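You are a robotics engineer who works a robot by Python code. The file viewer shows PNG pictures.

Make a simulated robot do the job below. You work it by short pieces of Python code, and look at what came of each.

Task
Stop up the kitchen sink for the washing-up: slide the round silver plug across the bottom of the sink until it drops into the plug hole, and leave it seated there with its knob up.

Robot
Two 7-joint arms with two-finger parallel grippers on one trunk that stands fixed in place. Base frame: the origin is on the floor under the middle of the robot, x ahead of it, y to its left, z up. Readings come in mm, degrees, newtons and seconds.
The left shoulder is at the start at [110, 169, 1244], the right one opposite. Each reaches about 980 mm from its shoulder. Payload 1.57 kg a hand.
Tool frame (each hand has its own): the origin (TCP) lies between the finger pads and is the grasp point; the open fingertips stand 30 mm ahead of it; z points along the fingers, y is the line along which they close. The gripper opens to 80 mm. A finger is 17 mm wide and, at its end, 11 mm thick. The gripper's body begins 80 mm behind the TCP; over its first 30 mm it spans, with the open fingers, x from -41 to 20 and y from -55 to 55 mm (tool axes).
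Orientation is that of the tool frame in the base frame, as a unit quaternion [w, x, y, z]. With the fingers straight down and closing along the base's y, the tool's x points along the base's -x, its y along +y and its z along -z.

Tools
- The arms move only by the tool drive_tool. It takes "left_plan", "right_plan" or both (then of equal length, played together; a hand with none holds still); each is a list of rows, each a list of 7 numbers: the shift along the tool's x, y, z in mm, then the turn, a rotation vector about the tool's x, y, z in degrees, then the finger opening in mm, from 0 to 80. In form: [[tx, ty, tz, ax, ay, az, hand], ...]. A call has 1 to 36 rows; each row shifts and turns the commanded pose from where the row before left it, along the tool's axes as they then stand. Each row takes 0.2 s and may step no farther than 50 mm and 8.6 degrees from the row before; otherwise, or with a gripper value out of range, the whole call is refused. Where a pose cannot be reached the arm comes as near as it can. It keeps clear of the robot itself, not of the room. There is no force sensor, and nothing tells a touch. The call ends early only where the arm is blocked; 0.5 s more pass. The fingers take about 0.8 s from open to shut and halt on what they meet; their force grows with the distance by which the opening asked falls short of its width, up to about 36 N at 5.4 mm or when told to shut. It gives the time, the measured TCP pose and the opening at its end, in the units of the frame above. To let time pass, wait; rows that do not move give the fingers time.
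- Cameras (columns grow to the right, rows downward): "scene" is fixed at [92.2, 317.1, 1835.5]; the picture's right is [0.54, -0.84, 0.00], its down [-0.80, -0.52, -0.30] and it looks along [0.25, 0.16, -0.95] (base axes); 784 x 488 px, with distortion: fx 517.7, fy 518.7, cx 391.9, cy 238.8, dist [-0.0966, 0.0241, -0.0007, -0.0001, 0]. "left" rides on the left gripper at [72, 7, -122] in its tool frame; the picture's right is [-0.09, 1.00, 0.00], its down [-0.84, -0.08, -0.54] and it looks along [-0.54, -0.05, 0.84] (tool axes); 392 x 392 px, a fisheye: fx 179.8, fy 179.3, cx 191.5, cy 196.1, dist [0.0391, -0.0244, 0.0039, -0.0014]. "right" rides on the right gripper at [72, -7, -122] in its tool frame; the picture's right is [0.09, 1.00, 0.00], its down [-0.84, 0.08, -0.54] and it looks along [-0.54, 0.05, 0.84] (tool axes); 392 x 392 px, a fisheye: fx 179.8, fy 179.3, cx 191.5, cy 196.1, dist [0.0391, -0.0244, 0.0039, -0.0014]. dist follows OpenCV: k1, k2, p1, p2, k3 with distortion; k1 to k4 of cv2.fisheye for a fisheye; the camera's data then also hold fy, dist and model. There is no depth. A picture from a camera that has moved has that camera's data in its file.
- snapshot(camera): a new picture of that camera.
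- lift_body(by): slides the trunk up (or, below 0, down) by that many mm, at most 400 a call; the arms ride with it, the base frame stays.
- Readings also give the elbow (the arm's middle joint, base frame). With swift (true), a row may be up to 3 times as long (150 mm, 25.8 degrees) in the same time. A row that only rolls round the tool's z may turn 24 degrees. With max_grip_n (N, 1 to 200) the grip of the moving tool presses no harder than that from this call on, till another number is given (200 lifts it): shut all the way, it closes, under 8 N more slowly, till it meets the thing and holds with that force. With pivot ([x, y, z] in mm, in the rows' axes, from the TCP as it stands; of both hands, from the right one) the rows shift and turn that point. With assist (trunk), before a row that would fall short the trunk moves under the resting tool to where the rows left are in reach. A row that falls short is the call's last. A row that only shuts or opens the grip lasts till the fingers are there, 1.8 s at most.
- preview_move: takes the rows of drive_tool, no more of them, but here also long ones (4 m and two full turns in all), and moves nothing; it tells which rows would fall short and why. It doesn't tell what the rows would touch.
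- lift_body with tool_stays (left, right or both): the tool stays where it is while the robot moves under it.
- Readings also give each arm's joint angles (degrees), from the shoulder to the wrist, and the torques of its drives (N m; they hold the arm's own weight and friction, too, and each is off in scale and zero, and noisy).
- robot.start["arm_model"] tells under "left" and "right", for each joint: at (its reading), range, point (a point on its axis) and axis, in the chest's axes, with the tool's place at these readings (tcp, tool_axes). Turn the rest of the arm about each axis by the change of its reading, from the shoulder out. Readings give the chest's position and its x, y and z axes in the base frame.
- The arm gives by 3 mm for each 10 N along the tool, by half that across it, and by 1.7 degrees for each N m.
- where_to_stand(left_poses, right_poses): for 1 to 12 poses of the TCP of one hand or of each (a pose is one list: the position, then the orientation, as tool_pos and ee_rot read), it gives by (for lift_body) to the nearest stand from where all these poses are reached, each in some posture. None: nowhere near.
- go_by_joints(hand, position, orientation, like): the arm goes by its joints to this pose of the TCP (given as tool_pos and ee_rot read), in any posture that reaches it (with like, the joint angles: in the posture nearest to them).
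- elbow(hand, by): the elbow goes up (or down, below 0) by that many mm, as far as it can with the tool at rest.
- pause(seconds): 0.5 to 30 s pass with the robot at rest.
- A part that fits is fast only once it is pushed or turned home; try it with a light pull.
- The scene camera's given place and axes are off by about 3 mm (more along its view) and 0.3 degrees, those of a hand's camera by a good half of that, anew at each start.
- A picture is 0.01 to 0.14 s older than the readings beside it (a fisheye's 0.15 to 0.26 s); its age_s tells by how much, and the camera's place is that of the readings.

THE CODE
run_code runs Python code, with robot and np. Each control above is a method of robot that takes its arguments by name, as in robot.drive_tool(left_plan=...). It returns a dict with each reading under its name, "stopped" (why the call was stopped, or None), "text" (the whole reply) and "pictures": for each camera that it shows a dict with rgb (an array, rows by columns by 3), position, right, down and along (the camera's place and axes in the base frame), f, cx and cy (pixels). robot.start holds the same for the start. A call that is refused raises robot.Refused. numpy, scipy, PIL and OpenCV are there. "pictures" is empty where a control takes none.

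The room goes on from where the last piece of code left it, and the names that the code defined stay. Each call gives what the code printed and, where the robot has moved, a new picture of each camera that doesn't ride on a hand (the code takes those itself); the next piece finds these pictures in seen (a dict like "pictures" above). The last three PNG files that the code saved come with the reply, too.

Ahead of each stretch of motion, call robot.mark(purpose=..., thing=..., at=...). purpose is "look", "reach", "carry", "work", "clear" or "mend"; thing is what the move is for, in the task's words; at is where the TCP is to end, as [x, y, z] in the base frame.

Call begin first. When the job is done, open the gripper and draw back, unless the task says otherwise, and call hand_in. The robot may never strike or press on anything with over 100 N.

Request:
begin()

```text
The code runs in /workdir/runs/start0.
time_s: 0.0
left_tool_pos: [496.6, 547.4, 986.5]
left_ee_rot: [-0.001, 0.0, 1.0, -0.001]
left_opening: 80.4
left_joint angles: [-4.7, 37.4, 30.2, 4.8, -21.8, -39.5, -64.7]
left_joint torques: [0.33, 9.33, -3.93, 3.6, 0.08, -0.07, 0.05]
left_elbow: [410.7, 368.8, 1209.0]
right_tool_pos: [651.3, 84.4, 1008.4]
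right_ee_rot: [-0.001, 0.001, 1.0, -0.001]
right_opening: 80.1
right_joint angles: [-40.1, 37.2, 9.4, 1.9, -7.7, -39.2, 18.9]
right_joint torques: [-0.72, 14.96, -1.97, 5.53, 0.13, 0.14, -0.06]
right_elbow: [468.4, 19.1, 1234.5]
trunk travel left (down, up): [-558.0, 332.0]
chest position: [3.8, 1.5, 1158.5]
chest axes: [[1.0, 0.0, -0.0032], [0.0, 1.0, -0.0015], [0.0032, 0.0015, 1.0]]
at 0 s; pictures: scene
```

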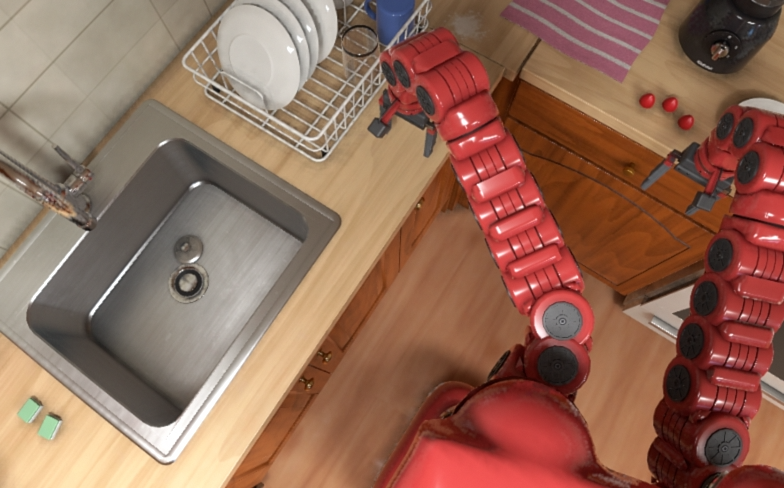

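```python
import numpy as np, cv2
from PIL import Image
print(robot.start.keys())
print(robot.start['arm_model'])
s=robot.start['pictures']['scene']
print({k:v for k,v in s.items() if k!='rgb'})
im=Image.fromarray(s['rgb'])
im.crop((130,200,250,330)).resize((960,1040),Image.BICUBIC).save('a.png')
im.resize((1568,976),Image.BICUBIC).save('b.png')
l=robot.snapshot(camera='left')
print(l.keys(), l['text'])
p=l['pictures']['left']
print({k:v for k,v in p.items() if k!='rgb'})
Image.fromarray(p['rgb']).resize((784,784),Image.BICUBIC).save('c.png')
```

```text
dict_keys(['stopped', 'text', 'time_s', 'left_tool_pos', 'left_ee_rot', 'left_opening', 'left_joint angles', 'left_joint torques', 'left_elbow', 'right_tool_pos', 'right_ee_rot', 'right_opening', 'right_joint angles', 'right_joint torques', 'right_elbow', 'trunk travel left (down, up)', 'chest position', 'chest axes', 'pictures', 'arm_model'])
{'left': {'at': [-4.7, 37.35, 30.23, 4.79, -21.78, -39.52, -64.74], 'range': [[-141.0, 141.0], [-24.0, 37.0], [-36.0, 36.0], [-17.0, 37.0], [-164.0, 164.0], [-39.0, 39.0], [-172.0, 172.0]], 'point': [[106.1, 167.5, 86.2], [196.7, 160.3, -59.5], [298.1, 181.0, -18.9], [407.0, 370.5, 50.4], [428.5, 416.2, 78.2], [488.9, 543.8, 49.4], [489.2, 543.9, -10.6]], 'axis': [[-0.0032, -0.0015, 1.0], [-0.2457, -2.9899, -0.0052], [-0.7543, 0.0587, 1.8514], [3.0489, -2.2317, 1.3129], [-0.3732, -0.7931, -0.4814], [2.7122, -1.2822, 0.0097], [-0.0046, -0.0021, 1.0]], 'slides': [False, False, False, False, False, False, False], 'tcp': [489.9, 544.3, -165.6], 'tool_axes': [[-1.0, 0.0007, -0.0046], [0.0006, 1.0, 0.0021], [0.0046, 0.0021, -1.0]]}, 'right': {'at': [-40.09, 37.19, 9.43, 1.86, -7.75, -39.22, 18.86], 'range': [[-141.0, 141.0], [-24.0, 37.0], [-36.0, 36.0], [-17.0, 37.0], [-164.0, 164.0],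 [-39.0, 39.0], [-172.0, 172.0]], 'point': [[106.1, -171.2, 85.6], [175.6, -112.9, -60.4], [262.9, -51.7, -18.0], [462.1, 19.0, 73.2], [510.2, 35.4, 100.1], [644.0, 81.0, 70.0], [644.2, 81.1, 10.0]], 'axis': [[0.0032, 0.0015, -1.0], [1.9321, -2.295, 0.0027], [0.5684, 0.4764, -1.8574], [1.519, -3.6696, -0.4763], [0.8361, 0.2853, 0.4686], [0.9687, -2.8393, 0.0001], [0.0047, 0.0016, -1.0]], 'slides': [False, False, False, False, False, False, False], 'tcp': [645.0, 81.4, -145.0], 'tool_axes': [[-1.0, 0.0004, -0.0047], [0.0004, 1.0, 0.0016], [0.0047, 0.0016, -1.0]]}}
{'position': array([  92.2,  317.1, 1835.5]), 'right': array([ 0.54  , -0.8417,  0.    ]), 'down': array([-0.803 , -0.5152, -0.2996]), 'along': array([ 0.2522,  0.1618, -0.9541]), 'f': 517.7, 'cx': 391.9, 'cy': 238.8, 'fy': 518.7, 'dist': array([-0.0966,  0.0241, -0.0007, -0.0001,  0.    ]), 'model': 'radial', 'age_s': 0.109}
dict_keys(['stopped', 'text', 'taken', 'pictures']) taken
{'position': array([ 424. ,  553.3, 1107.5]), 'right': array([ 0.0939,  0.9956, -0.0019]), 'down': array([ 0.8372, -0.078 ,  0.5413]), 'along': array([ 0.5388, -0.0524, -0.8408]), 'f': 179.8, 'cx': 191.5, 'cy': 196.1, 'fy': 179.3, 'dist': array([ 0.0391, -0.0244,  0.0039, -0.0014]), 'model': 'fisheye', 'age_s': 0.182}
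at 0 s; pictures: a.png, b.png, c.png
```

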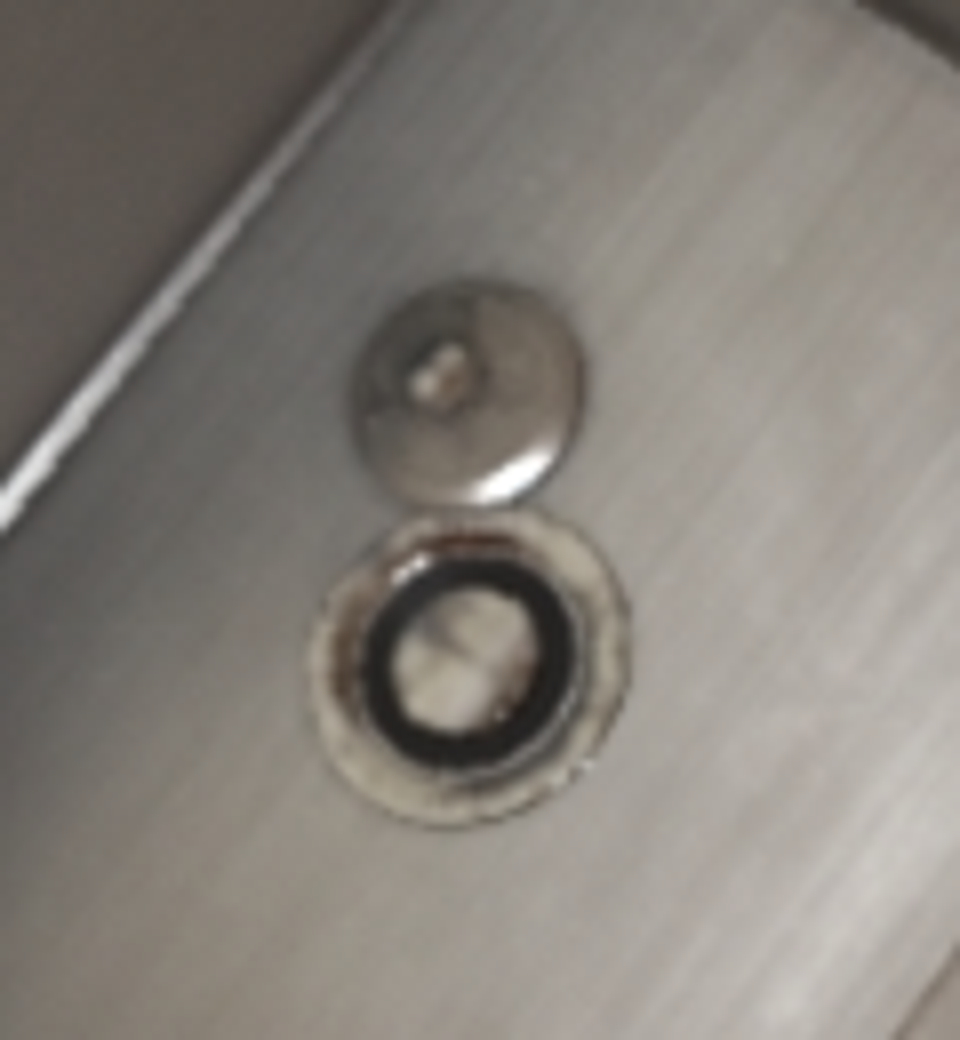

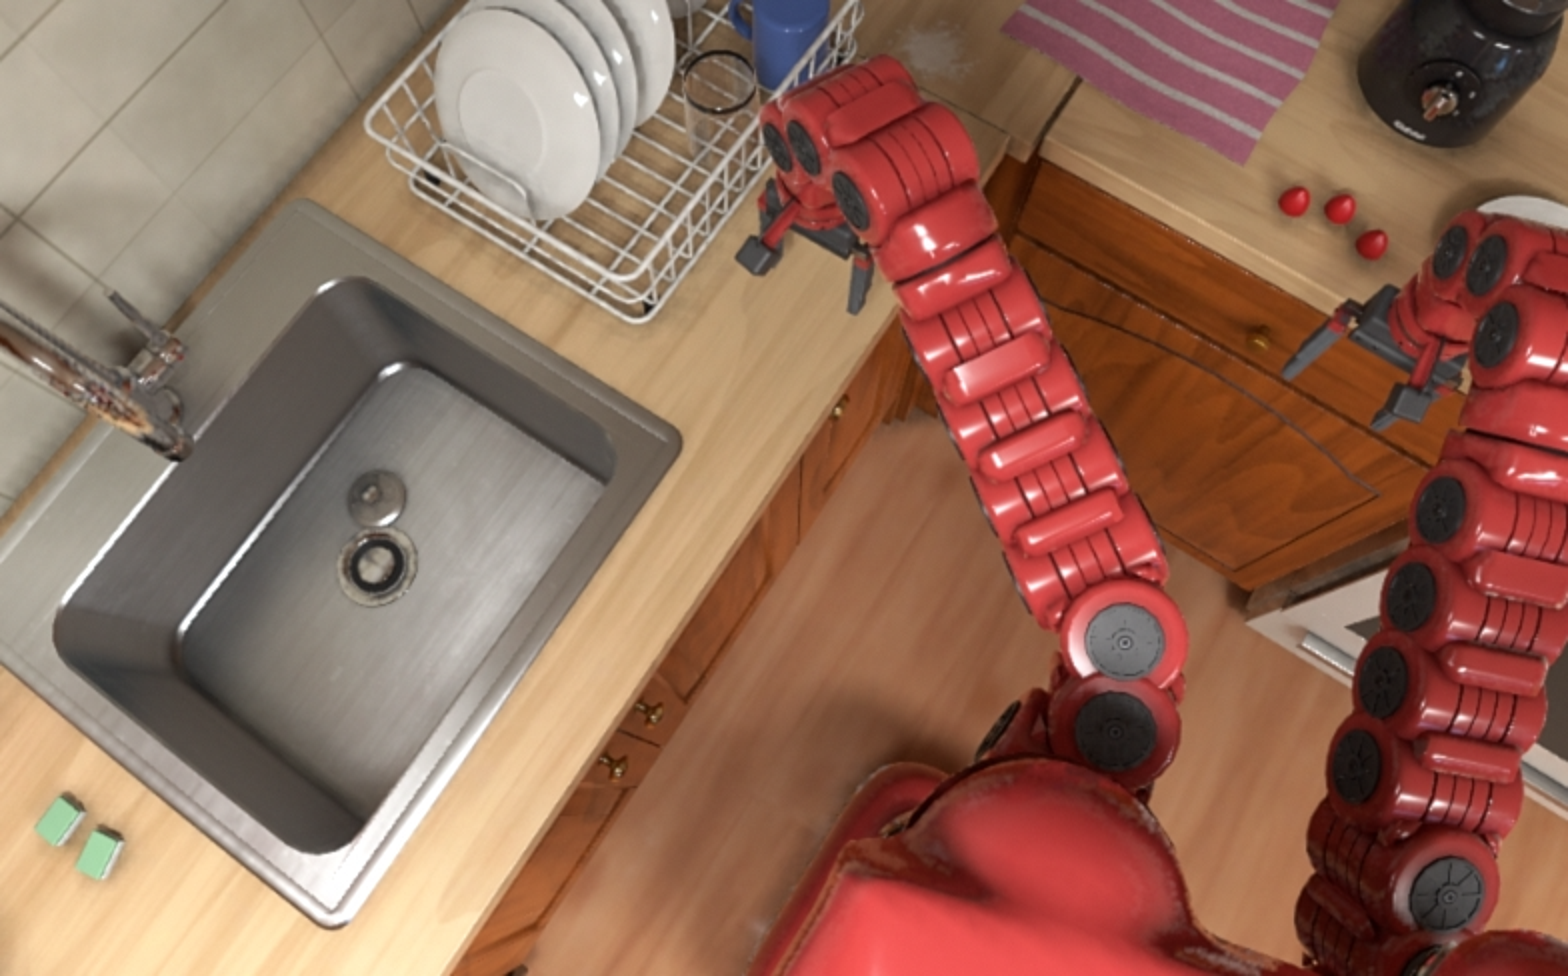

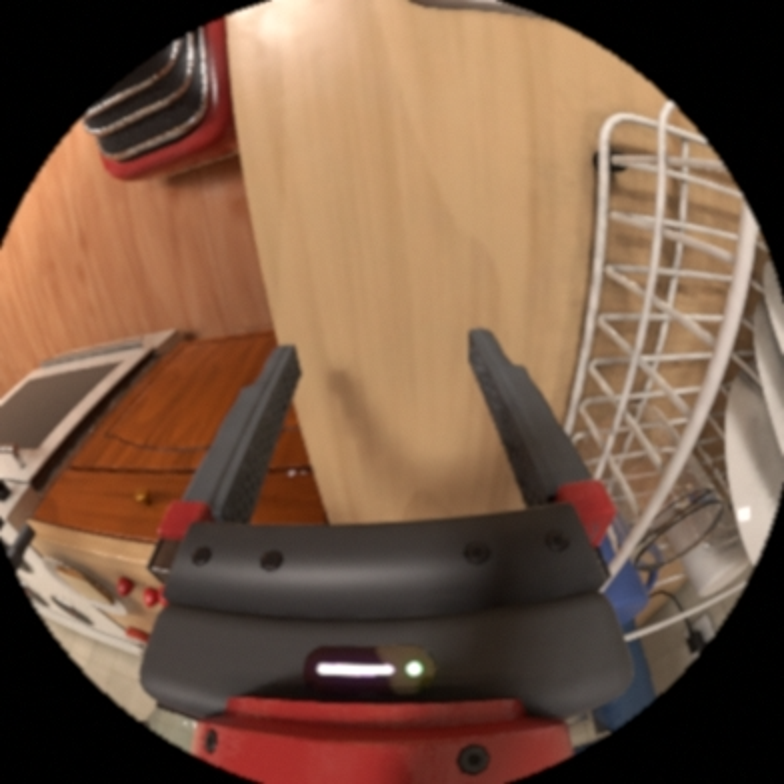

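```python
from scipy.spatial.transform import Rotation as Rot
def Kof(p): return np.array([[p['f'],0,p['cx']],[0,p['fy'],p['cy']],[0,0,1.]])
def Rof(p): return np.array([p['right'],p['down'],p['along']]).T
def ray(p,uv):
    pt=np.array(uv,float).reshape(1,1,2)
    if p['model']=='fisheye': n=cv2.fisheye.undistortPoints(pt,Kof(p),np.array(p['dist'])).ravel()
    else: n=cv2.undistortPointsIter(pt,Kof(p),np.array(p['dist']),None,None,(3,100,1e-9)).ravel()
    d=Rof(p)@np.array([n[0],n[1],1]); return d/np.linalg.norm(d)
def onz(p,uv,z):
    d=ray(p,uv); o=np.array(p['position']); return o+d*(z-o[2])/d[2]
def proj(p,X):
    X=np.atleast_2d(np.array(X,float)); c=(X-p['position'])@Rof(p)
    if p['model']=='fisheye':
        r=np.hypot(c[:,0],c[:,1]); th=np.arctan2(r,c[:,2]); k=p['dist']
        td=th*(1+k[0]*th**2+k[1]*th**4+k[2]*th**6+k[3]*th**8)
        return np.c_[p['cx']+p['f']*td*c[:,0]/r,p['cy']+p['fy']*td*c[:,1]/r]
    return cv2.projectPoints(c.reshape(-1,1,3),np.zeros(3),np.zeros(3),Kof(p),np.array(p['dist']))[0].reshape(-1,2)
def tri(obs):
    A=np.zeros((3,3));b=np.zeros(3)
    for p,uv in obs:
        d=ray(p,uv);M=np.eye(3)-np.outer(d,d);A+=M;b+=M@p['position']
    X=np.linalg.solve(A,b)
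    return X,[np.round(proj(p,X)[0]-uv,1) for p,uv in obs]
S0=s;L0=p
np.set_printoptions(precision=1,suppress=True)
print('rack foot',tri([(S0,(323,152.5)),(L0,(304,81))]))
for z in (820,850,880,900):
    print(z)
    for n,uv in dict(c1=(341,219),c2=(152,99),c3=(167,463),edge1=(450,157),edge2=(228,487),in1=(176,138),in2=(309,222),in3=(160,428),in4=(26,320)).items():
        print('  ',n,onz(S0,uv,z))
    print('  L edge',onz(L0,(120,75),z),onz(L0,(137,165),z),onz(L0,(163,258),z))
for z in (650,680,700,720,750):
    print(z,'hole',onz(S0,(188.5,283),z),'plug',onz(S0,(188.5,249),z),[onz(S0,uv,z) for uv in [(200,182),(303,242),(88,320),(183,410)]])
```

```text
rack foot (array([409.4, 680.2, 917.9]), [array([0.6, 1.3]), array([2.1, 1.3])])
820
   c1 [339.7 601.8 820. ]
   c2 [ 345.5 1138.9  820. ]
   c3 [-235.4  606.2  820. ]
   edge1 [585.1 483.4 820. ]
   edge2 [-203.8  485.   820. ]
   in1 [ 298.2 1023.   820. ]
   in2 [298.2 654.4 820. ]
   in3 [-193.6  656.8  820. ]
   in4 [-192.2 1027.1  820. ]
  L edge [377.4 446.9 820. ] [533.9 445.5 820. ] [791.8 443.9 820. ]
850
   c1 [332.4 593.4 850. ]
   c2 [ 338.  1114.6  850. ]
   c3 [-225.8  597.6  850. ]
   edge1 [570.5 478.5 850. ]
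   edge2 [-195.1  480.   850. ]
   in1 [ 292.2 1002.1  850. ]
   in2 [292.1 644.4 850. ]
   in3 [-185.2  646.8  850. ]
   in4 [-183.7 1006.2  850. ]
  L edge [382.2 458.  850. ] [522.5 456.8 850. ] [753.4 455.3 850. ]
880
   c1 [325.1 585.  880. ]
   c2 [ 330.5 1090.3  880. ]
   c3 [-216.1  589.1  880. ]
   edge1 [555.9 473.6 880. ]
   edge2 [-186.3  475.1  880. ]
   in1 [286.1 981.2 880. ]
   in2 [286.  634.4 880. ]
   in3 [-176.7  636.7  880. ]
   in4 [-175.3  985.2  880. ]
  L edge [387.1 469.1 880. ] [511. 468. 880.] [715.  466.7 880. ]
900
   c1 [320.2 579.4 900. ]
   c2 [ 325.5 1074.1  900. ]
   c3 [-209.6  583.4  900. ]
   edge1 [546.2 470.3 900. ]
   edge2 [-180.5  471.8  900. ]
   in1 [282.  967.3 900. ]
   in2 [282.  627.8 900. ]
   in3 [-171.1  630.   900. ]
   in4 [-169.7  971.2  900. ]
  L edge [390.3 476.5 900. ] [503.3 475.5 900. ] [689.4 474.3 900. ]
650 hole [ 52.4 865.1 650. ] plug [117.8 918.5 650. ] [array([ 270.2, 1006.4,  650. ]), array([283.5, 693.5, 650. ]), array([-152. , 1014.5,  650. ]), array([-181.6,  694.2,  650. ])]
680 hole [ 53.4 851.2 680. ] plug [117.2 903.3 680. ] [array([265.7, 988.9, 680. ]), array([278.6, 684. , 680. ]), array([-145.8,  996.8,  680. ]), array([-174.7,  684.7,  680. ])]
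700 hole [ 54.1 842.  700. ] plug [116.7 893.2 700. ] [array([262.7, 977.3, 700. ]), array([275.4, 677.7, 700. ]), array([-141.7,  985. ,  700. ]), array([-170.1,  678.3,  700. ])]
720 hole [ 54.8 832.7 720. ] plug [116.3 883.  720. ] [array([259.7, 965.7, 720. ]), array([272.2, 671.3, 720. ]), array([-137.6,  973.3,  720. ]), array([-165.4,  671.9,  720. ])]
750 hole [ 55.8 818.9 750. ] plug [115.7 867.8 750. ] [array([255.2, 948.2, 750. ]), array([267.3, 661.8, 750. ]), array([-131.4,  955.6,  750. ]), array([-158.5,  662.4,  750. ])]
at 0 s; pictures: none, as the robot has not moved
```

```python
im.crop((0,110,160,270)).resize((960,960),Image.LANCZOS).save('a.png')
for uv in [(92,226),(82,205),(80,176),(55,148),(0,165)]:
    print(uv,[onz(S0,uv,z) for z in (895,1000,1100,1200,1300)])
r=robot.snapshot(camera='right')['pictures']['right']
Image.fromarray(r['rgb']).resize((784,784),Image.BICUBIC).save('c.png')
```

```text
(92, 226) [array([ 42. , 990.9, 895. ]), array([  47.6,  915.7, 1000. ]), array([  53.,  844., 1100.]), array([  58.3,  772.4, 1200. ]), array([  63.6,  700.8, 1300. ])]
(82, 205) [array([  63.6, 1039.9,  895. ]), array([  66.8,  959.2, 1000. ]), array([  69.9,  882.3, 1100. ]), array([  72.9,  805.5, 1200. ]), array([  75.9,  728.6, 1300. ])]
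(80, 176) [array([ 108.2, 1088.4,  895. ]), array([ 106.4, 1002.3, 1000. ]), array([ 104.7,  920.3, 1100. ]), array([ 103. ,  838.3, 1200. ]), array([ 101.3,  756.2, 1300. ])]
(55, 148) [array([ 125.6, 1181.9,  895. ]), array([ 121.9, 1085.3, 1000. ]), array([ 118.3,  993.4, 1100. ]), array([ 114.8,  901.4, 1200. ]), array([ 111.2,  809.5, 1300. ])]
(0, 165) [array([  31. , 1260.1,  895. ]), array([  37.8, 1154.9, 1000. ]), array([  44.3, 1054.6, 1100. ]), array([  50.9,  954.3, 1200. ]), array([  57.4,  854.1, 1300. ])]
at 0 s; pictures: a.png, c.png
```

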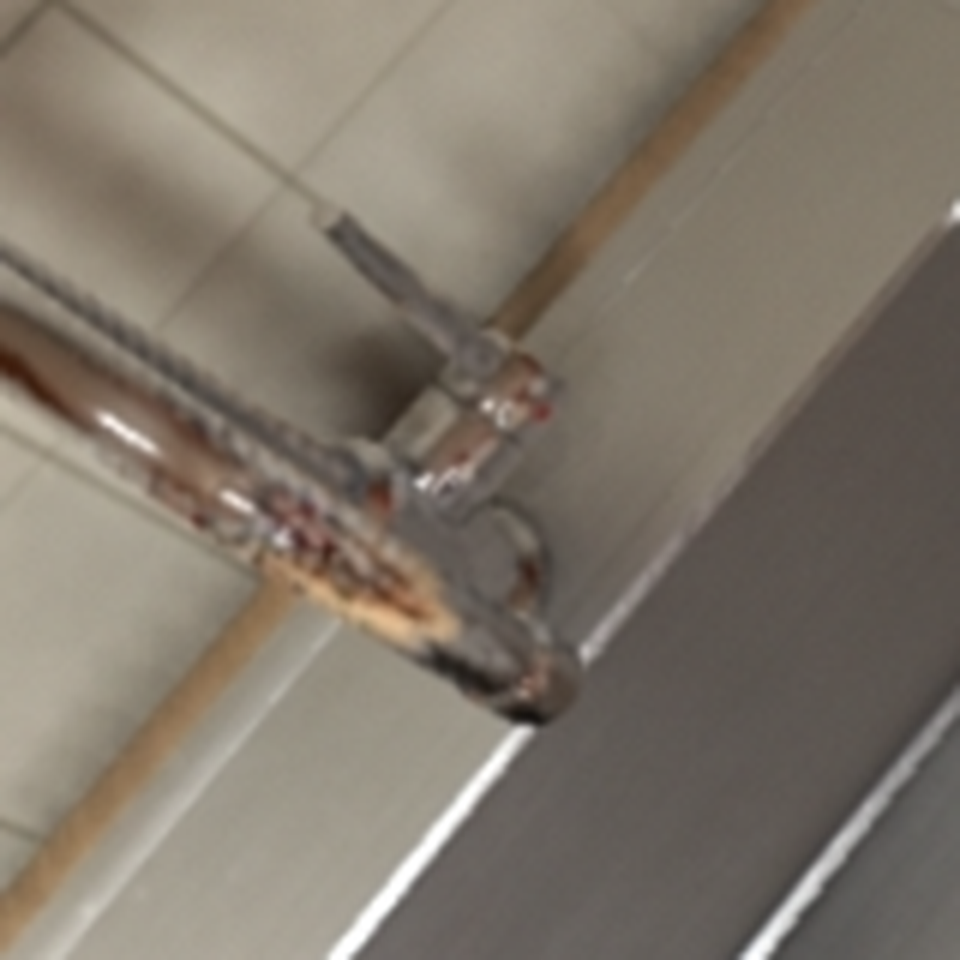

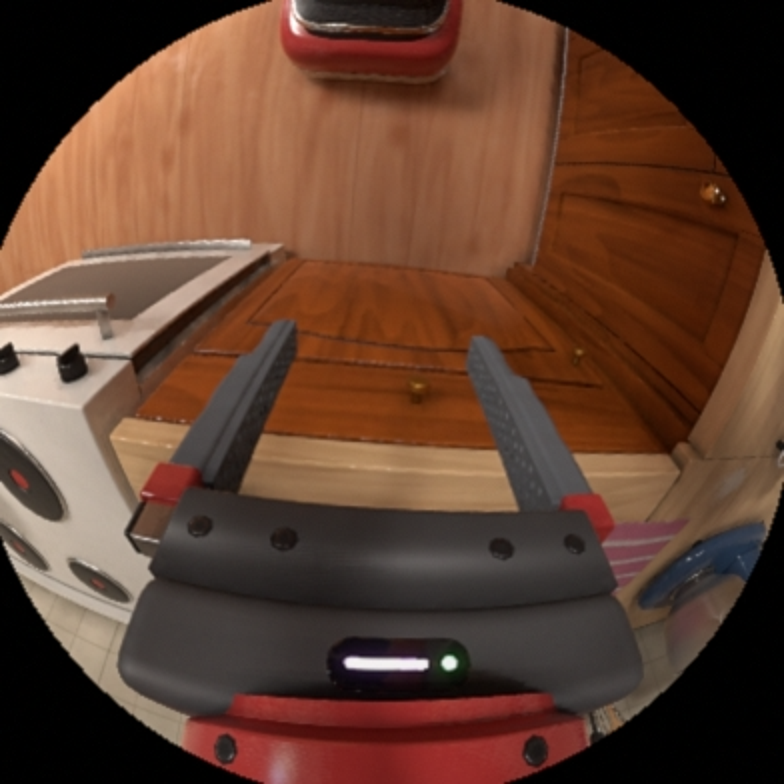

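```python
def q2R(q): return Rot.from_quat([q[1],q[2],q[3],q[0]])
def R2q(R): q=R.as_quat(); return [float(q[3]),float(q[0]),float(q[1]),float(q[2])]
def ori(d,lean):
    d=np.array([d[0],d[1],0.]);d/=np.linalg.norm(d);a=np.radians(lean)
    x=np.cos(a)*d+np.array([0,0,-np.sin(a)]); z=-np.sin(a)*d+np.array([0,0,-np.cos(a)])
    return Rot.from_matrix(np.array([x,np.cross(z,x),z]).T)
def rows_from(P0,R0,poses):
    out=[];P=np.array(P0,float);R=R0
    for Pn,Rn,g in poses:
        t=R.inv().apply(np.array(Pn)-P); a=np.degrees((R.inv()*Rn).as_rotvec())
        out.append([*map(float,t),*map(float,a),float(g)]);P=np.array(Pn,float);R=Rn
    return out
st=robot.start
P0=np.array(st['left_tool_pos']);R0=q2R(st['left_ee_rot'])
d0=np.array([-0.77,-0.63,0])
for lean in (0,10,20,30):
    Rw=ori(d0,lean)
    ps=[(185,735,930),(160,915,790),(155,912,750),(80,852,750)]
    print(lean,robot.where_to_stand(left_poses=[[*p,*R2q(Rw)] for p in ps])['text'])
    print(robot.preview_move(left_plan=rows_from(P0,R0,[(p,Rw,20) for p in ps]))['text'])
```

```text
0 by: None
left hand would fall short: row 2, 3, 4 (row 2: the arm can't take that pose from this posture; short by 164.0 mm and 0.0 degrees; no clear posture reaches the last pose from here; it does with the tool turned by [23.0, 19.0, 0.0] degrees about the base axes; with assist the robot looks for a place from which the rows are in reach)
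10 by: None
left hand would fall short: row 1, 2, 3, 4 (row 1: joint 2, 3, 6 at its end (1 is at the shoulder); short by 271.0 mm and 30.0 degrees; no clear posture reaches the last pose from here; it does with the tool turned by [11.0, 9.0, 3.0] degrees about the base axes; with assist the robot looks for a place from which the rows are in reach)
20 by: None
left hand would fall short: row 1, 2, 3, 4 (row 1: joint 2, 3, 6 at its end (1 is at the shoulder); short by 300.0 mm and 36.0 degrees; no clear posture reaches the last pose from here; it does with the tool turned by [11.0, 9.0, 5.0] degrees about the base axes; with assist the robot looks for a place from which the rows are in reach)
30 by: None
left hand would fall short: row 1, 2, 3, 4 (row 1: joint 2, 3, 6 at its end (1 is at the shoulder); short by 311.0 mm and 42.0 degrees; the last pose is in reach with the trunk moved by -100.0 mm; with assist the robot looks for a place from which the rows are in reach)
at 0 s; pictures: scene
```

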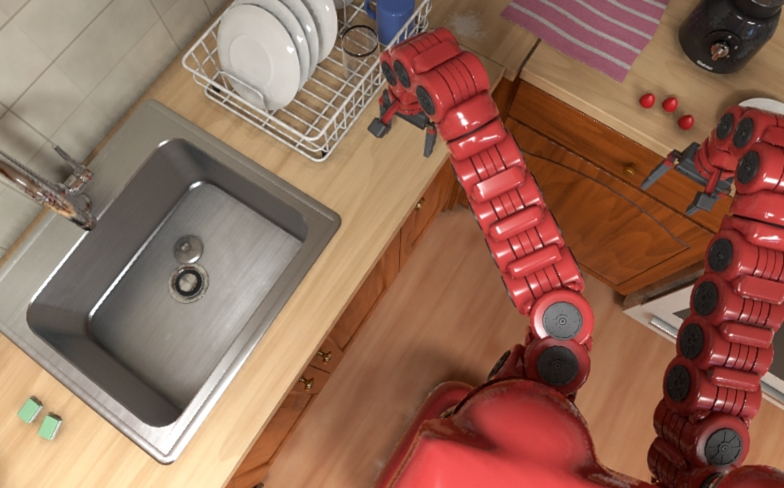

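```python
from scipy.optimize import least_squares
AM=st['arm_model']['left']
at=np.array(AM['at']);rng=np.array(AM['range']);PT=np.array(AM['point']);AX=np.array(AM['axis'])
TCP0=np.array(AM['tcp']);TA=np.array(AM['tool_axes']).T
CH=np.array(st['chest position']);CA=np.array(st['chest axes']).T
def fk(q,dz=0):
    R=np.eye(3);t=np.zeros(3);pts=[]
    for i in range(7):
        pts.append(R@PT[i]+t)
        Ri=Rot.from_rotvec(AX[i]*np.radians(q[i]-at[i])).as_matrix()
        t=R@(PT[i]-Ri@PT[i])+t;R=R@Ri
    pts.append(R@TCP0+t)
    pts=np.array(pts)@CA.T+CH+[0,0,dz]
    return pts,CA@R@TA
print(fk(at))
def ik(P,R,dz,q0=None,w=0.01):
    q0=np.clip(at if q0 is None else q0,rng[:,0]+.01,rng[:,1]-.01)
    def f(q):
        pts,Rm=fk(q,dz)
        return np.r_[pts[-1]-P,np.degrees((Rot.from_matrix(Rm)*R.inv()).as_rotvec())*3,w*(q-q0)]
    r=least_squares(f,q0,bounds=(rng[:,0],rng[:,1]))
    return r.x,np.linalg.norm(r.fun[:6])
for dz in (0,-50,-100,-150,-200,-250):
  for lean in (10,20,30,40):
    best=None
    for q0 in ([30,25,0,5,0,-20,-60],[40,25,20,5,-20,-30,-60]):
        q,e=ik(np.array([155,912,750]),ori(d0,lean),dz,np.array(q0,float))
        if best is None or e<best[1]: best=(q,e)
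    print(dz,lean,best[0],round(best[1],1),fk(best[0],dz)[0][[1,3,5]].ravel())
```

```text
(array([[ 110.2,  169.1, 1244.1],
       [ 200.3,  161.7, 1098.1],
       [ 301.8,  182.5, 1138.4],
       [ 411. ,  372.1, 1207. ],
       [ 432.6,  417.8, 1234.7],
       [ 492.9,  545.4, 1205.5],
       [ 493. ,  545.4, 1145.5],
       [ 493.2,  545.6,  990.5]]), array([[-1.,  0.,  0.],
       [ 0.,  1.,  0.],
       [-0.,  0., -1.]]))
0 10 [ 80.3  23.2   4.7   8.4   9.3 -26.4 -47.7] 77.3 [ 125.5  258.3 1098.1  114.3  586.  1010.1  129.2  770.2  959.2]
0 20 [ 82.5  22.9   5.2   8.2  16.9 -24.9 -50.2] 66.0 [ 122.   258.8 1098.1   94.2  584.  1004.2  110.9  767.   949.7]
0 30 [ 84.8  22.4   5.7   8.   25.5 -23.2 -54.2] 57.5 [ 118.3  259.2 1098.1   73.5  580.   995.8   92.7  761.5  937. ]
0 40 [ 87.1  21.7   6.2   7.6  35.4 -21.5 -59.9] 52.6 [ 114.8  259.5 1098.1   53.1  573.8  984.9   75.9  753.3  921.5]
-50 10 [ 80.4  24.9   4.8   8.4   9.  -28.4 -47.6] 69.5 [ 125.3  258.3 1048.1  114.   592.4  989.1  128.2  780.5  954.7]
-50 20 [ 82.6  24.6   5.4   8.2  16.8 -27.  -49.7] 57.3 [ 121.8  258.8 1048.1   92.8  591.   983.4  108.3  778.2  945.4]
-50 30 [ 85.   24.1   5.9   7.9  25.6 -25.3 -53.3] 47.6 [ 118.   259.2 1048.1   70.7  587.6  975.1   88.1  773.7  932.4]
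-50 40 [ 87.4  23.4   6.5   7.4  35.7 -23.5 -58.8] 41.2 [ 114.3  259.5 1048.1   48.8  582.   963.6   69.   766.4  915.4]
-100 10 [ 80.4  26.7   4.9   8.4   8.6 -30.3 -47.4] 65.0 [125.3 258.3 998.1 114.  596.4 968.5 127.4 786.8 950.9]
-100 20 [ 82.7  26.3   5.5   8.2  16.6 -28.9 -49.1] 52.0 [121.7 258.8 998.1  92.  595.4 963.2 106.3 785.4 942.1]
-100 30 [ 85.1  25.9   6.1   7.9  25.4 -27.3 -52.1] 41.3 [117.9 259.2 998.1  69.1 592.7 955.2  84.9 782.  929.2]
-100 40 [ 87.5  25.2   6.8   7.4  35.5 -25.5 -57.1] 33.4 [114.2 259.5 998.1  46.2 588.  943.7  64.1 776.1 911.7]
-150 10 [ 80.4  28.3   4.9   8.4   8.2 -32.  -47.1] 63.4 [125.3 258.3 948.1 114.1 597.7 947.9 126.8 788.9 947.2]
-150 20 [ 82.6  28.1   5.6   8.2  16.2 -30.7 -48.2] 49.8 [121.8 258.8 948.1  91.7 597.1 943.1 105.  788.3 939. ]
-150 30 [ 85.   27.6   6.3   7.8  25.  -29.1 -50.7] 38.2 [118.  259.2 948.1  68.5 595.1 935.5  82.8 786.1 926.5]
-150 40 [ 87.4  27.    7.    7.3  34.9 -27.3 -55.1] 29.0 [114.3 259.5 948.1  45.1 591.4 924.4  60.9 781.8 909.1]
-200 10 [ 80.3  30.    4.9   8.4   7.6 -33.5 -46.8] 64.7 [125.4 258.3 898.1 114.3 596.4 926.9 126.2 787.1 942.7]
-200 20 [ 82.5  29.8   5.7   8.2  15.7 -32.2 -47.4] 50.6 [121.9 258.8 898.1  91.8 596.3 922.5 104.2 787.1 935.2]
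-200 30 [ 84.9  29.3   6.4   7.8  24.4 -30.6 -49.2] 38.2 [118.3 259.2 898.1  68.5 594.9 915.4  81.6 786.  923.4]
-200 40 [ 87.2  28.7   7.2   7.3  34.  -28.8 -52.8] 27.8 [114.6 259.5 898.1  45.2 592.1 904.8  59.3 783.2 906.6]
-250 10 [ 80.2  31.6   4.9   8.4   7.1 -34.7 -46.5] 68.7 [125.6 258.2 848.1 114.5 592.8 905.  125.6 781.5 937.1]
-250 20 [ 82.4  31.4   5.7   8.2  15.2 -33.4 -46.4] 54.2 [122.2 258.8 848.1  92.1 593.  901.1 103.6 782.1 930.1]
-250 30 [ 84.6  31.    6.5   7.8  23.8 -31.9 -47.7] 41.0 [118.6 259.2 848.1  69.2 592.2 894.5  81.2 781.9 919.1]
-250 40 [ 87.   30.5   7.3   7.3  33.1 -30.2 -50.5] 29.6 [115.  259.4 848.1  46.1 590.2 884.6  59.  780.6 903.2]
at 0 s; pictures: none, as the robot has not moved
```

```python
im.crop((170,0,460,180)).resize((1450,900),Image.LANCZOS).save('a.png')
Image.fromarray(L0['rgb']).crop((260,30,392,330)).resize((528,1200),Image.LANCZOS).save('b.png')
for z in (930,950,970,990,1010,1030):
    print(z,'S top',onz(S0,(322,139),z),onz(S0,(375,72),z),'L top',onz(L0,(374,110),z),onz(L0,(345,215),z),'| L mid',onz(L0,(332,80),z),onz(L0,(325,160),z),'S low',onz(S0,(324,159),z),onz(S0,(360,112),z))
```

```text
930 S top [429.8 696.6 930. ] [615.4 694.1 930. ] L top [423.2 799.1 930. ] [599.6 796.7 930. ] | L mid [401.2 709.5 930. ] [499.8 712.6 930. ] S low [396.5 668.3 930. ] [520.2 667.4 930. ]
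950 S top [422.4 688.2 950. ] [603.8 685.8 950. ] L top [423.3 771.4 950. ] [579.9 769.2 950. ] | L mid [403.8 691.9 950. ] [491.3 694.6 950. ] S low [389.8 660.6 950. ] [510.7 659.7 950. ]
970 S top [414.9 679.9 970. ] [592.3 677.5 970. ] L top [423.4 743.7 970. ] [560.1 741.8 970. ] | L mid [406.4 674.3 970. ] [482.7 676.7 970. ] S low [383.1 652.8 970. ] [501.3 651.9 970. ]
990 S top [407.5 671.5 990. ] [580.7 669.1 990. ] L top [423.5 716.  990. ] [540.3 714.4 990. ] | L mid [408.9 656.7 990. ] [474.2 658.7 990. ] S low [376.3 645.1 990. ] [491.8 644.2 990. ]
1010 S top [ 400.   663.1 1010. ] [ 569.1  660.8 1010. ] L top [ 423.6  688.3 1010. ] [ 520.5  687.  1010. ] | L mid [ 411.5  639.1 1010. ] [ 465.6  640.8 1010. ] S low [ 369.6  637.3 1010. ] [ 482.4  636.5 1010. ]
1030 S top [ 392.6  654.7 1030. ] [ 557.6  652.5 1030. ] L top [ 423.7  660.6 1030. ] [ 500.7  659.6 1030. ] | L mid [ 414.1  621.5 1030. ] [ 457.1  622.9 1030. ] S low [ 362.9  629.5 1030. ] [ 472.9  628.7 1030. ]
at 0 s; pictures: a.png, b.png
```

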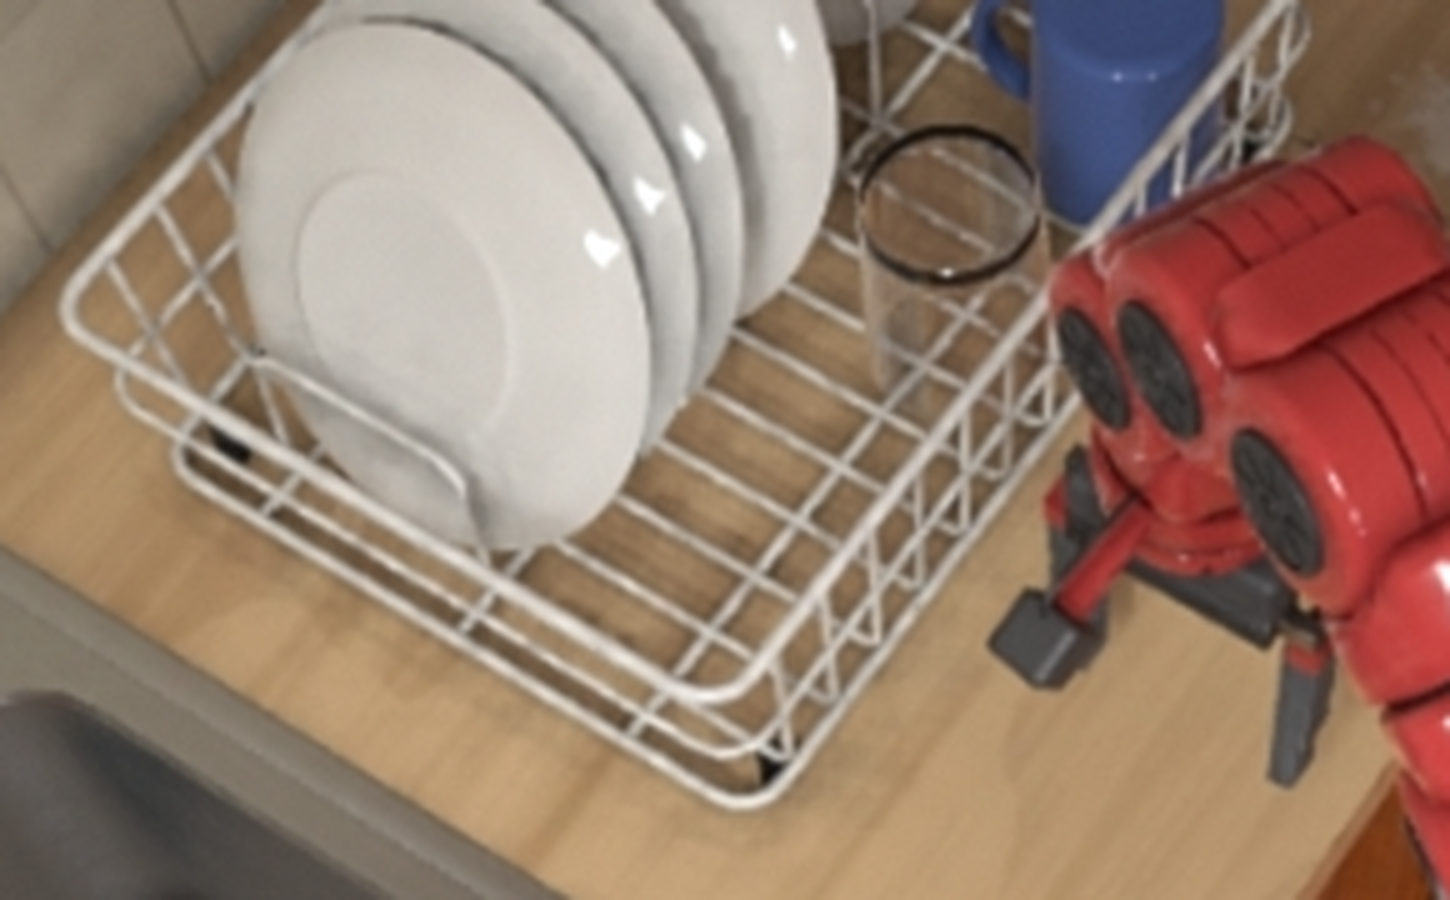

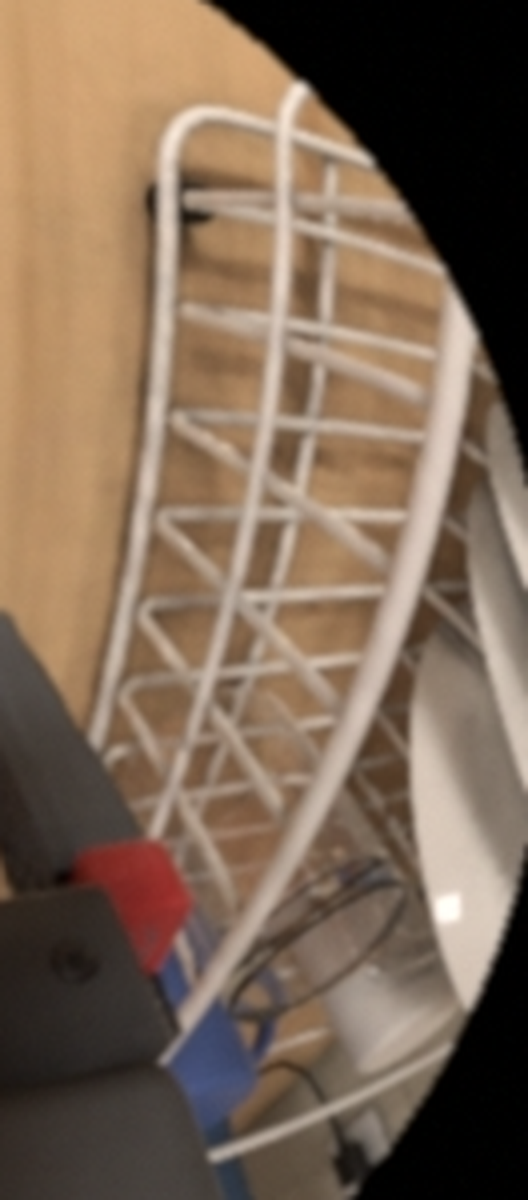

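```python
az=np.radians(61)
rad=np.array([np.cos(az),np.sin(az),0])
for z in (960,986,1020,1050,1080,1100):
    row=[]
    for r in (460,480,500,520,540,560,580):
        P=np.array([110,169,z])+rad*r
        best=min((ik(P,ori([-1,-0.3,0],0),0,np.array(q0,float),w=0.002) for q0 in (at,[10,30,35,10,-20,-38,-60],[10,37,35,-5,-20,-30,-60])),key=lambda t:t[1])
        row.append(round(best[1]))
    print(z,row)
for tgt in [(400,575,986),(350,600,986),(365,620,1040),(370,630,1070)]:
    ps=[(P0+(np.array(tgt)-P0)*k/5,R0,80-8*k) for k in range(1,6)]
    print(tgt,robot.preview_move(left_plan=rows_from(P0,R0,ps))['text'])
```

```text
960 [36, 22, 9, 0, 0, 0, 0]
986 [46, 33, 21, 12, 3, 0, 0]
1020 [62, 52, 42, 35, 28, 18, 0]
1050 [76, 67, 60, 54, 48, 41, 22]
1080 [88, 81, 75, 71, 66, 60, 44]
1100 [95, 90, 85, 81, 77, 72, 66]
(400, 575, 986) left hand would fall short: row 1, 2, 4 (row 1: joint 2, 6 at its end (1 is at the shoulder); short by 9.0 mm and 0.0 degrees; the last pose is in reach with the trunk moved by 250.0 mm; with assist the robot looks for a place from which the rows are in reach)
(350, 600, 986) left hand would fall short: row 1, 2, 3, 4, 5 (row 1: joint 2, 6 at its end (1 is at the shoulder); short by 11.0 mm and 0.0 degrees; the last pose is in reach with the trunk moved by 250.0 mm; with assist the robot looks for a place from which the rows are in reach)
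(365, 620, 1040) left hand would fall short: row 1, 2, 3, 4, 5 (row 1: joint 2, 6 at its end (1 is at the shoulder); short by 27.0 mm and 0.0 degrees; the last pose is in reach with the trunk moved by 300.0 mm; with assist the robot looks for a place from which the rows are in reach)
(370, 630, 1070) left hand would fall short: row 1, 2, 3, 4, 5 (row 1: joint 2, 6 at its end (1 is at the shoulder); short by 31.0 mm and 0.0 degrees; the last pose is in reach with the trunk moved by 100.0 mm; with assist the robot looks for a place from which the rows are in reach)
at 0 s; pictures: scene
```

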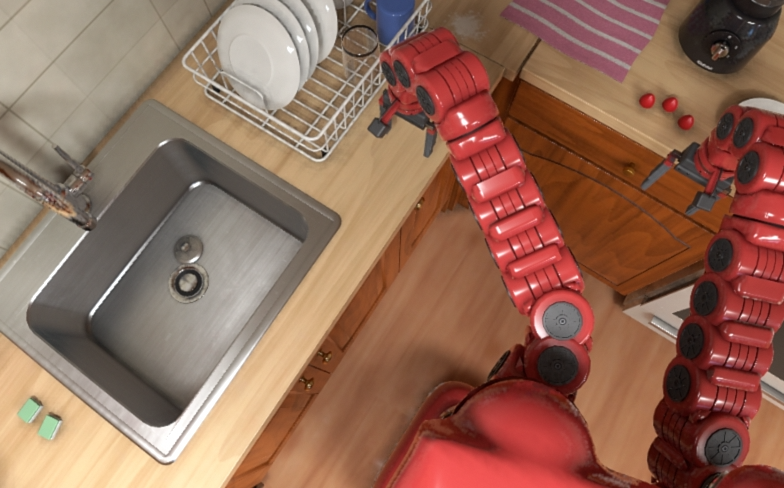

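```python
def ori2(az_deg,lean,roll=0):
    a=np.radians(az_deg)
    return ori([-np.cos(a),-np.sin(a)],lean)*Rot.from_euler('z',roll,degrees=True)
for lean in (10,20,30,40):
  print('lean',lean)
  for z in (986,1040,1080,1120,1160):
    row=[]
    for r in (480,510,540,570,600,630,660,690):
        P=np.array([110,169,z])+rad*r
        best=min((ik(P,ori2(61,lean,-30),0,np.array(q0,float),w=0.002) for q0 in (at,[10,30,35,20,-20,-38,-60])),key=lambda t:t[1])
        row.append(round(best[1]))
    print('  ',z,row)
print(ori2(61,0,-30).as_matrix())
```

```text
lean 10
   986 [46, 25, 7, 0, 0, 0, 7, 26]
   1040 [60, 43, 28, 17, 3, 0, 16, 33]
   1080 [73, 60, 51, 42, 30, 12, 24, 41]
   1120 [85, 77, 71, 63, 54, 38, 36, 50]
   1160 [99, 94, 89, 83, 76, 62, 57, 62]
lean 20
   986 [66, 47, 30, 13, 0, 0, 0, 2]
   1040 [67, 47, 26, 4, 0, 0, 0, 10]
   1080 [71, 55, 39, 25, 15, 1, 0, 17]
   1120 [77, 65, 55, 46, 37, 25, 10, 26]
   1160 [86, 79, 72, 65, 57, 47, 32, 37]
lean 30
   986 [88, 71, 54, 37, 19, 0, 0, 0]
   1040 [81, 62, 43, 26, 11, 0, 0, 0]
   1080 [77, 59, 40, 20, 0, 0, 0, 0]
   1120 [74, 60, 45, 30, 19, 7, 0, 3]
   1160 [76, 67, 57, 47, 38, 28, 15, 13]
lean 40
   986 [111, 95, 78, 60, 42, 22, 2, 0]
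   1040 [98, 81, 65, 50, 34, 17, 0, 0]
   1080 [88, 71, 54, 37, 23, 8, 0, 0]
   1120 [78, 64, 48, 30, 10, 0, 0, 0]
   1160 [72, 61, 48, 33, 19, 8, 0, 0]
[[ 0. -1.  0.]
 [-1. -0.  0.]
 [-0.  0. -1.]]
at 0 s; pictures: none, as the robot has not moved
```

```python
Lk=57.6
def rz(a): c,s_=np.cos(a),np.sin(a); return np.array([[c,-s_,0],[s_,c,0],[0,0,1]])
def ry(a): c,s_=np.cos(a),np.sin(a); return np.array([[c,0,s_],[0,1,0],[-s_,0,c]])
def rx(a): c,s_=np.cos(a),np.sin(a); return np.array([[1,0,0],[0,c,-s_],[0,s_,c]])
def chain(q):
    q=np.radians(q);p=PT[0].copy();R=rz(q[0]);pts=[p.copy()];Rs=[R]
    def adv(l):
        nonlocal p
        p=p+R@np.array([0,0,-l]);pts.append(p.copy());Rs.append(R)
    adv(84.5)
    for i in range(3): R=R@ry(-q[1]);adv(Lk)
    for i in range(2): R=R@rx(q[2]);adv(Lk)
    for i in range(4): R=R@ry(-q[3]);adv(Lk)
    R=R@rz(q[4]);adv(54.5)
    for i in range(3): R=R@ry(-q[5]);adv(Lk if i<2 else 60)
    R=R@rz(q[6]);adv(155)
    return np.array(pts),R@np.diag([-1,1,-1.]),Rs
pts,Rm,Rs=chain(at)
print(pts);print(PT,TCP0);print(np.round(Rm,3).tolist())
```

```text
[[ 106.1  167.5   86.2]
 [ 106.1  167.5    1.7]
 [ 140.9  164.6  -44.1]
 [ 196.3  160.1  -59.3]
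 [ 249.5  155.7  -37.7]
 [ 297.9  180.8  -19. ]
 [ 328.2  228.6   -8.3]
 [ 356.6  276.4    6.8]
 [ 383.   323.8   26.2]
 [ 407.   370.5   49.7]
 [ 428.6  416.3   77.3]
 [ 449.   459.5  103.4]
 [ 473.2  510.6   92.5]
 [ 488.9  543.8   48.2]
 [ 489.   543.8  -11.8]
 [ 489.2  543.9 -166.8]]
[[106.1 167.5  86.2]
 [196.7 160.3 -59.5]
 [298.1 181.  -18.9]
 [407.  370.5  50.4]
 [428.5 416.2  78.2]
 [488.9 543.8  49.4]
 [489.2 543.9 -10.6]] [ 489.9  544.3 -165.6]
[[-1.0, 0.001, 0.001], [0.001, 1.0, 0.001], [-0.001, 0.001, -1.0]]
at 0 s; pictures: none, as the robot has not moved
```

```python
def fk(q,dz=0):
    pts,Rm,_=chain(q); return pts@CA.T+CH+[0,0,dz],CA@Rm
def rimclear(pts):
    # lowest height of the arm's centre line over the counter strip y 470..635
    zs=[]
    for a,b in zip(pts[:-1],pts[1:]):
        for t in np.linspace(0,1,10):
            c=a+(b-a)*t
            if 440<c[1]<640: zs.append(c[2])
    return min(zs) if zs else None
for dz in (0,-50,-100):
  for azl,lean in ((39,20),(39,30),(55,20),(55,30),(55,40),(70,20),(70,30),(70,40),(90,30)):
    q,e=ik(np.array([135,900,755]),ori2(azl,lean),dz,np.array([70,25,10,0,0,-20,-40.]),w=0.002)
    pts,_=fk(q,dz)
    print(dz,azl,lean,q,round(e,1),round(rimclear(pts)),pts[11],pts[12],pts[13])
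for lean in (0,10,20,30):
  print('lean',lean)
  for z in (960,986,1040,1080,1120):
    row=[]
    for r in (450,480,510,540,570,600,630,660):
        P=np.array([110,169,z])+rad*r
        best=min((ik(P,ori2(61,lean,-30),0,np.array(q0,float),w=0.002) for q0 in (at,[10,30,35,20,-20,-38,-60])),key=lambda t:t[1])
        row.append(round(best[1]))
    print('  ',z,row)
```

```text
0 39 20 [ 92.7  27.8   0.6  -0.3  17.3 -20.1 -58.8] 43.4 1028 [  76.9  696.5 1019.6] [ 79.2 747.8 993.7] [ 87.4 787.3 952.6]
0 39 30 [ 95.2  27.3   0.9  -0.4  28.  -19.1 -66.3] 33.2 1013 [  50.3  690.9 1003.7] [ 52.8 742.3 977.7] [ 64.4 783.1 938.8]
0 55 20 [ 91.5  27.8   0.4  -0.3  13.3 -19.4 -41. ] 33.8 1027 [  89.8  696.9 1018.5] [ 91.9 748.4 992.7] [ 98.4 788.4 951.8]
0 55 30 [ 93.6  27.3   0.7  -0.5  22.6 -17.9 -48.2] 18.1 1013 [  67.8  692.5 1002.9] [ 70.  744.  977.2] [ 79.2 785.5 938.3]
0 55 40 [ 95.8  26.6   0.9  -0.7  34.9 -16.4 -58.8] 5.3 992 [ 44.3 684.7 981.2] [ 46.6 736.2 955.4] [ 58.5 779.4 919.2]
0 70 20 [ 90.   27.8   0.3  -0.3   7.9 -18.9 -22.9] 27.7 1027 [ 105.8  697.3 1018.3] [107.7 748.7 992.6] [112.  789.1 951.7]
0 70 30 [ 91.3  27.3   0.4  -0.5  14.  -16.9 -27.9] 7.8 1015 [  91.7  694.1 1004. ] [ 93.7 745.7 978.4] [ 99.7 787.6 939.4]
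0 70 40 [ 82.5  22.2   7.6   6.   26.3 -18.7 -32.3] 0.0 965 [ 80.7 667.3 967.6] [ 80.9 722.6 951.5] [ 87.7 770.1 919.7]
0 90 30 [ 87.6  27.4  -0.   -0.5  -1.4 -16.5   3.2] 3.1 1015 [ 132.1  694.2 1005. ] [133.8 745.8 979.5] [134.8 788.  940.3]
-50 39 20 [ 92.9  29.5   0.6  -0.2  16.9 -22.2 -57.5] 37.5 1017 [  74.4  702.8 1014.2] [ 76.8 755.6 991.2] [ 85.4 795.8 950.9]
-50 39 30 [ 95.5  29.    1.   -0.4  27.  -21.3 -64.1] 26.4 1003 [ 46.2 698.4 998.4] [ 48.8 751.2 975.5] [ 61.1 792.6 937.4]
-50 55 20 [ 91.6  29.5   0.5  -0.2  12.8 -21.6 -39.9] 27.8 1017 [  88.   703.6 1014. ] [ 90.2 756.4 991.2] [ 97.  797.1 951. ]
-50 55 30 [ 93.8  29.    0.7  -0.4  21.4 -20.2 -46.1] 11.1 1005 [ 64.7 700.5 999.4] [ 67.  753.4 976.7] [ 76.7 795.5 938.6]
-50 55 40 [ 89.6  25.9   5.5   3.2  33.2 -21.2 -52.4] 0.0 969 [ 43.1 686.1 969.9] [ 43.9 741.  952.6] [ 55.7 786.8 919.7]
-50 70 20 [ 90.1  29.5   0.3  -0.2   7.6 -21.2 -22.2] 21.6 1017 [ 104.8  704.  1014.5] [106.9 756.9 991.7] [111.4 797.9 951.5]
-50 70 30 [ 91.5  29.1   0.4  -0.4  13.2 -19.4 -26.5] 0.8 1007 [  90.   702.4 1001.9] [ 92.1 755.3 979.3] [ 98.4 797.8 941. ]
-50 70 40 [ 80.8  21.9   9.3   9.1  25.7 -22.4 -27.6] 0.0 926 [ 79.8 663.5 956.2] [ 80.5 720.5 948. ] [ 87.7 770.1 919.7]
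-50 90 30 [ 73.4  29.2   9.7  -0.6   2.7 -18.4  -3.4] 0.0 1007 [ 138.2  696.5 1002.1] [136.1 749.4 979.4] [135.  792.5 941.2]
-100 39 20 [ 93.   31.1   0.7  -0.1  16.5 -24.2 -56.2] 34.3 995 [  72.6  705.4 1008.6] [ 75.1 759.3 988.7] [ 84.1 800.5 949.5]
-100 39 30 [ 95.7  30.7   1.   -0.3  26.2 -23.2 -61.9] 22.3 989 [ 43.4 702.2 993.2] [ 46.2 756.2 973.4] [ 58.9 798.4 936.4]
-100 55 20 [ 91.7  31.2   0.5  -0.1  12.5 -23.6 -38.8] 24.6 995 [  86.8  706.2 1009.2] [ 89.1 760.2 989.4] [ 96.1 801.9 950.3]
-100 55 30 [ 93.9  30.7   0.8  -0.3  20.5 -22.2 -44.2] 7.0 990 [ 62.8 704.4 995.7] [ 65.3 758.5 976.2] [ 75.3 801.4 939. ]
-100 55 40 [ 84.6  26.1   9.2   5.7  33.2 -24.6 -48.2] 0.0 932 [ 44.  682.3 959.7] [ 44.  738.9 949.6] [ 55.7 786.8 919.7]
-100 70 20 [ 90.2  31.2   0.3  -0.1   7.3 -23.2 -21.6] 18.4 995 [ 104.2  706.7 1010.1] [106.3 760.8 990.4] [111.  802.7 951.3]
-100 70 30 [ 78.8  31.3   9.2  -1.1  13.8 -21.  -30.9] 0.0 997 [ 95.2 701.8 999.3] [ 93.8 755.6 978.9] [ 98.2 799.  941.2]
-100 70 40 [ 79.3  22.7  10.8  10.7  25.8 -25.2 -25. ] 0.0 893 [ 79.3 661.6 947.6] [ 80.2 719.1 945.3] [ 87.7 770.1 919.7]
-100 90 30 [ 67.4  31.1  13.9  -0.6   1.6 -20.1  -5.9] 0.0 994 [140.8 694.3 997.7] [137.  748.4 978.2] [135.  792.5 941.2]
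lean 0
   960 [48, 25, 5, 0, 0, 0, 10, 26]
   986 [55, 33, 12, 4, 0, 0, 13, 29]
   1040 [71, 53, 40, 34, 28, 20, 21, 37]
   1080 [81, 68, 58, 53, 48, 43, 37, 45]
   1120 [91, 81, 75, 71, 67, 63, 58, 58]
lean 10
   960 [65, 46, 29, 13, 0, 0, 0, 2]
   986 [67, 45, 24, 8, 0, 0, 0, 4]
   1040 [72, 51, 30, 13, 6, 0, 0, 12]
   1080 [77, 59, 43, 32, 26, 20, 12, 20]
   1120 [81, 67, 56, 50, 45, 39, 33, 32]
lean 20
   960 [87, 70, 53, 37, 19, 0, 0, 0]
   986 [85, 65, 48, 32, 15, 0, 0, 0]
   1040 [81, 60, 39, 19, 4, 0, 0, 0]
   1080 [79, 59, 39, 18, 4, 0, 0, 0]
   1120 [77, 60, 44, 30, 22, 16, 9, 7]
lean 30
   960 [111, 94, 78, 60, 1, 0, 0, 0]
   986 [106, 88, 72, 56, 38, 2, 0, 0]
   1040 [96, 77, 59, 43, 27, 9, 0, 0]
   1080 [88, 69, 50, 31, 16, 1, 0, 0]
   1120 [80, 63, 44, 24, 3, 0, 0, 0]
at 0 s; pictures: none, as the robot has not moved
```

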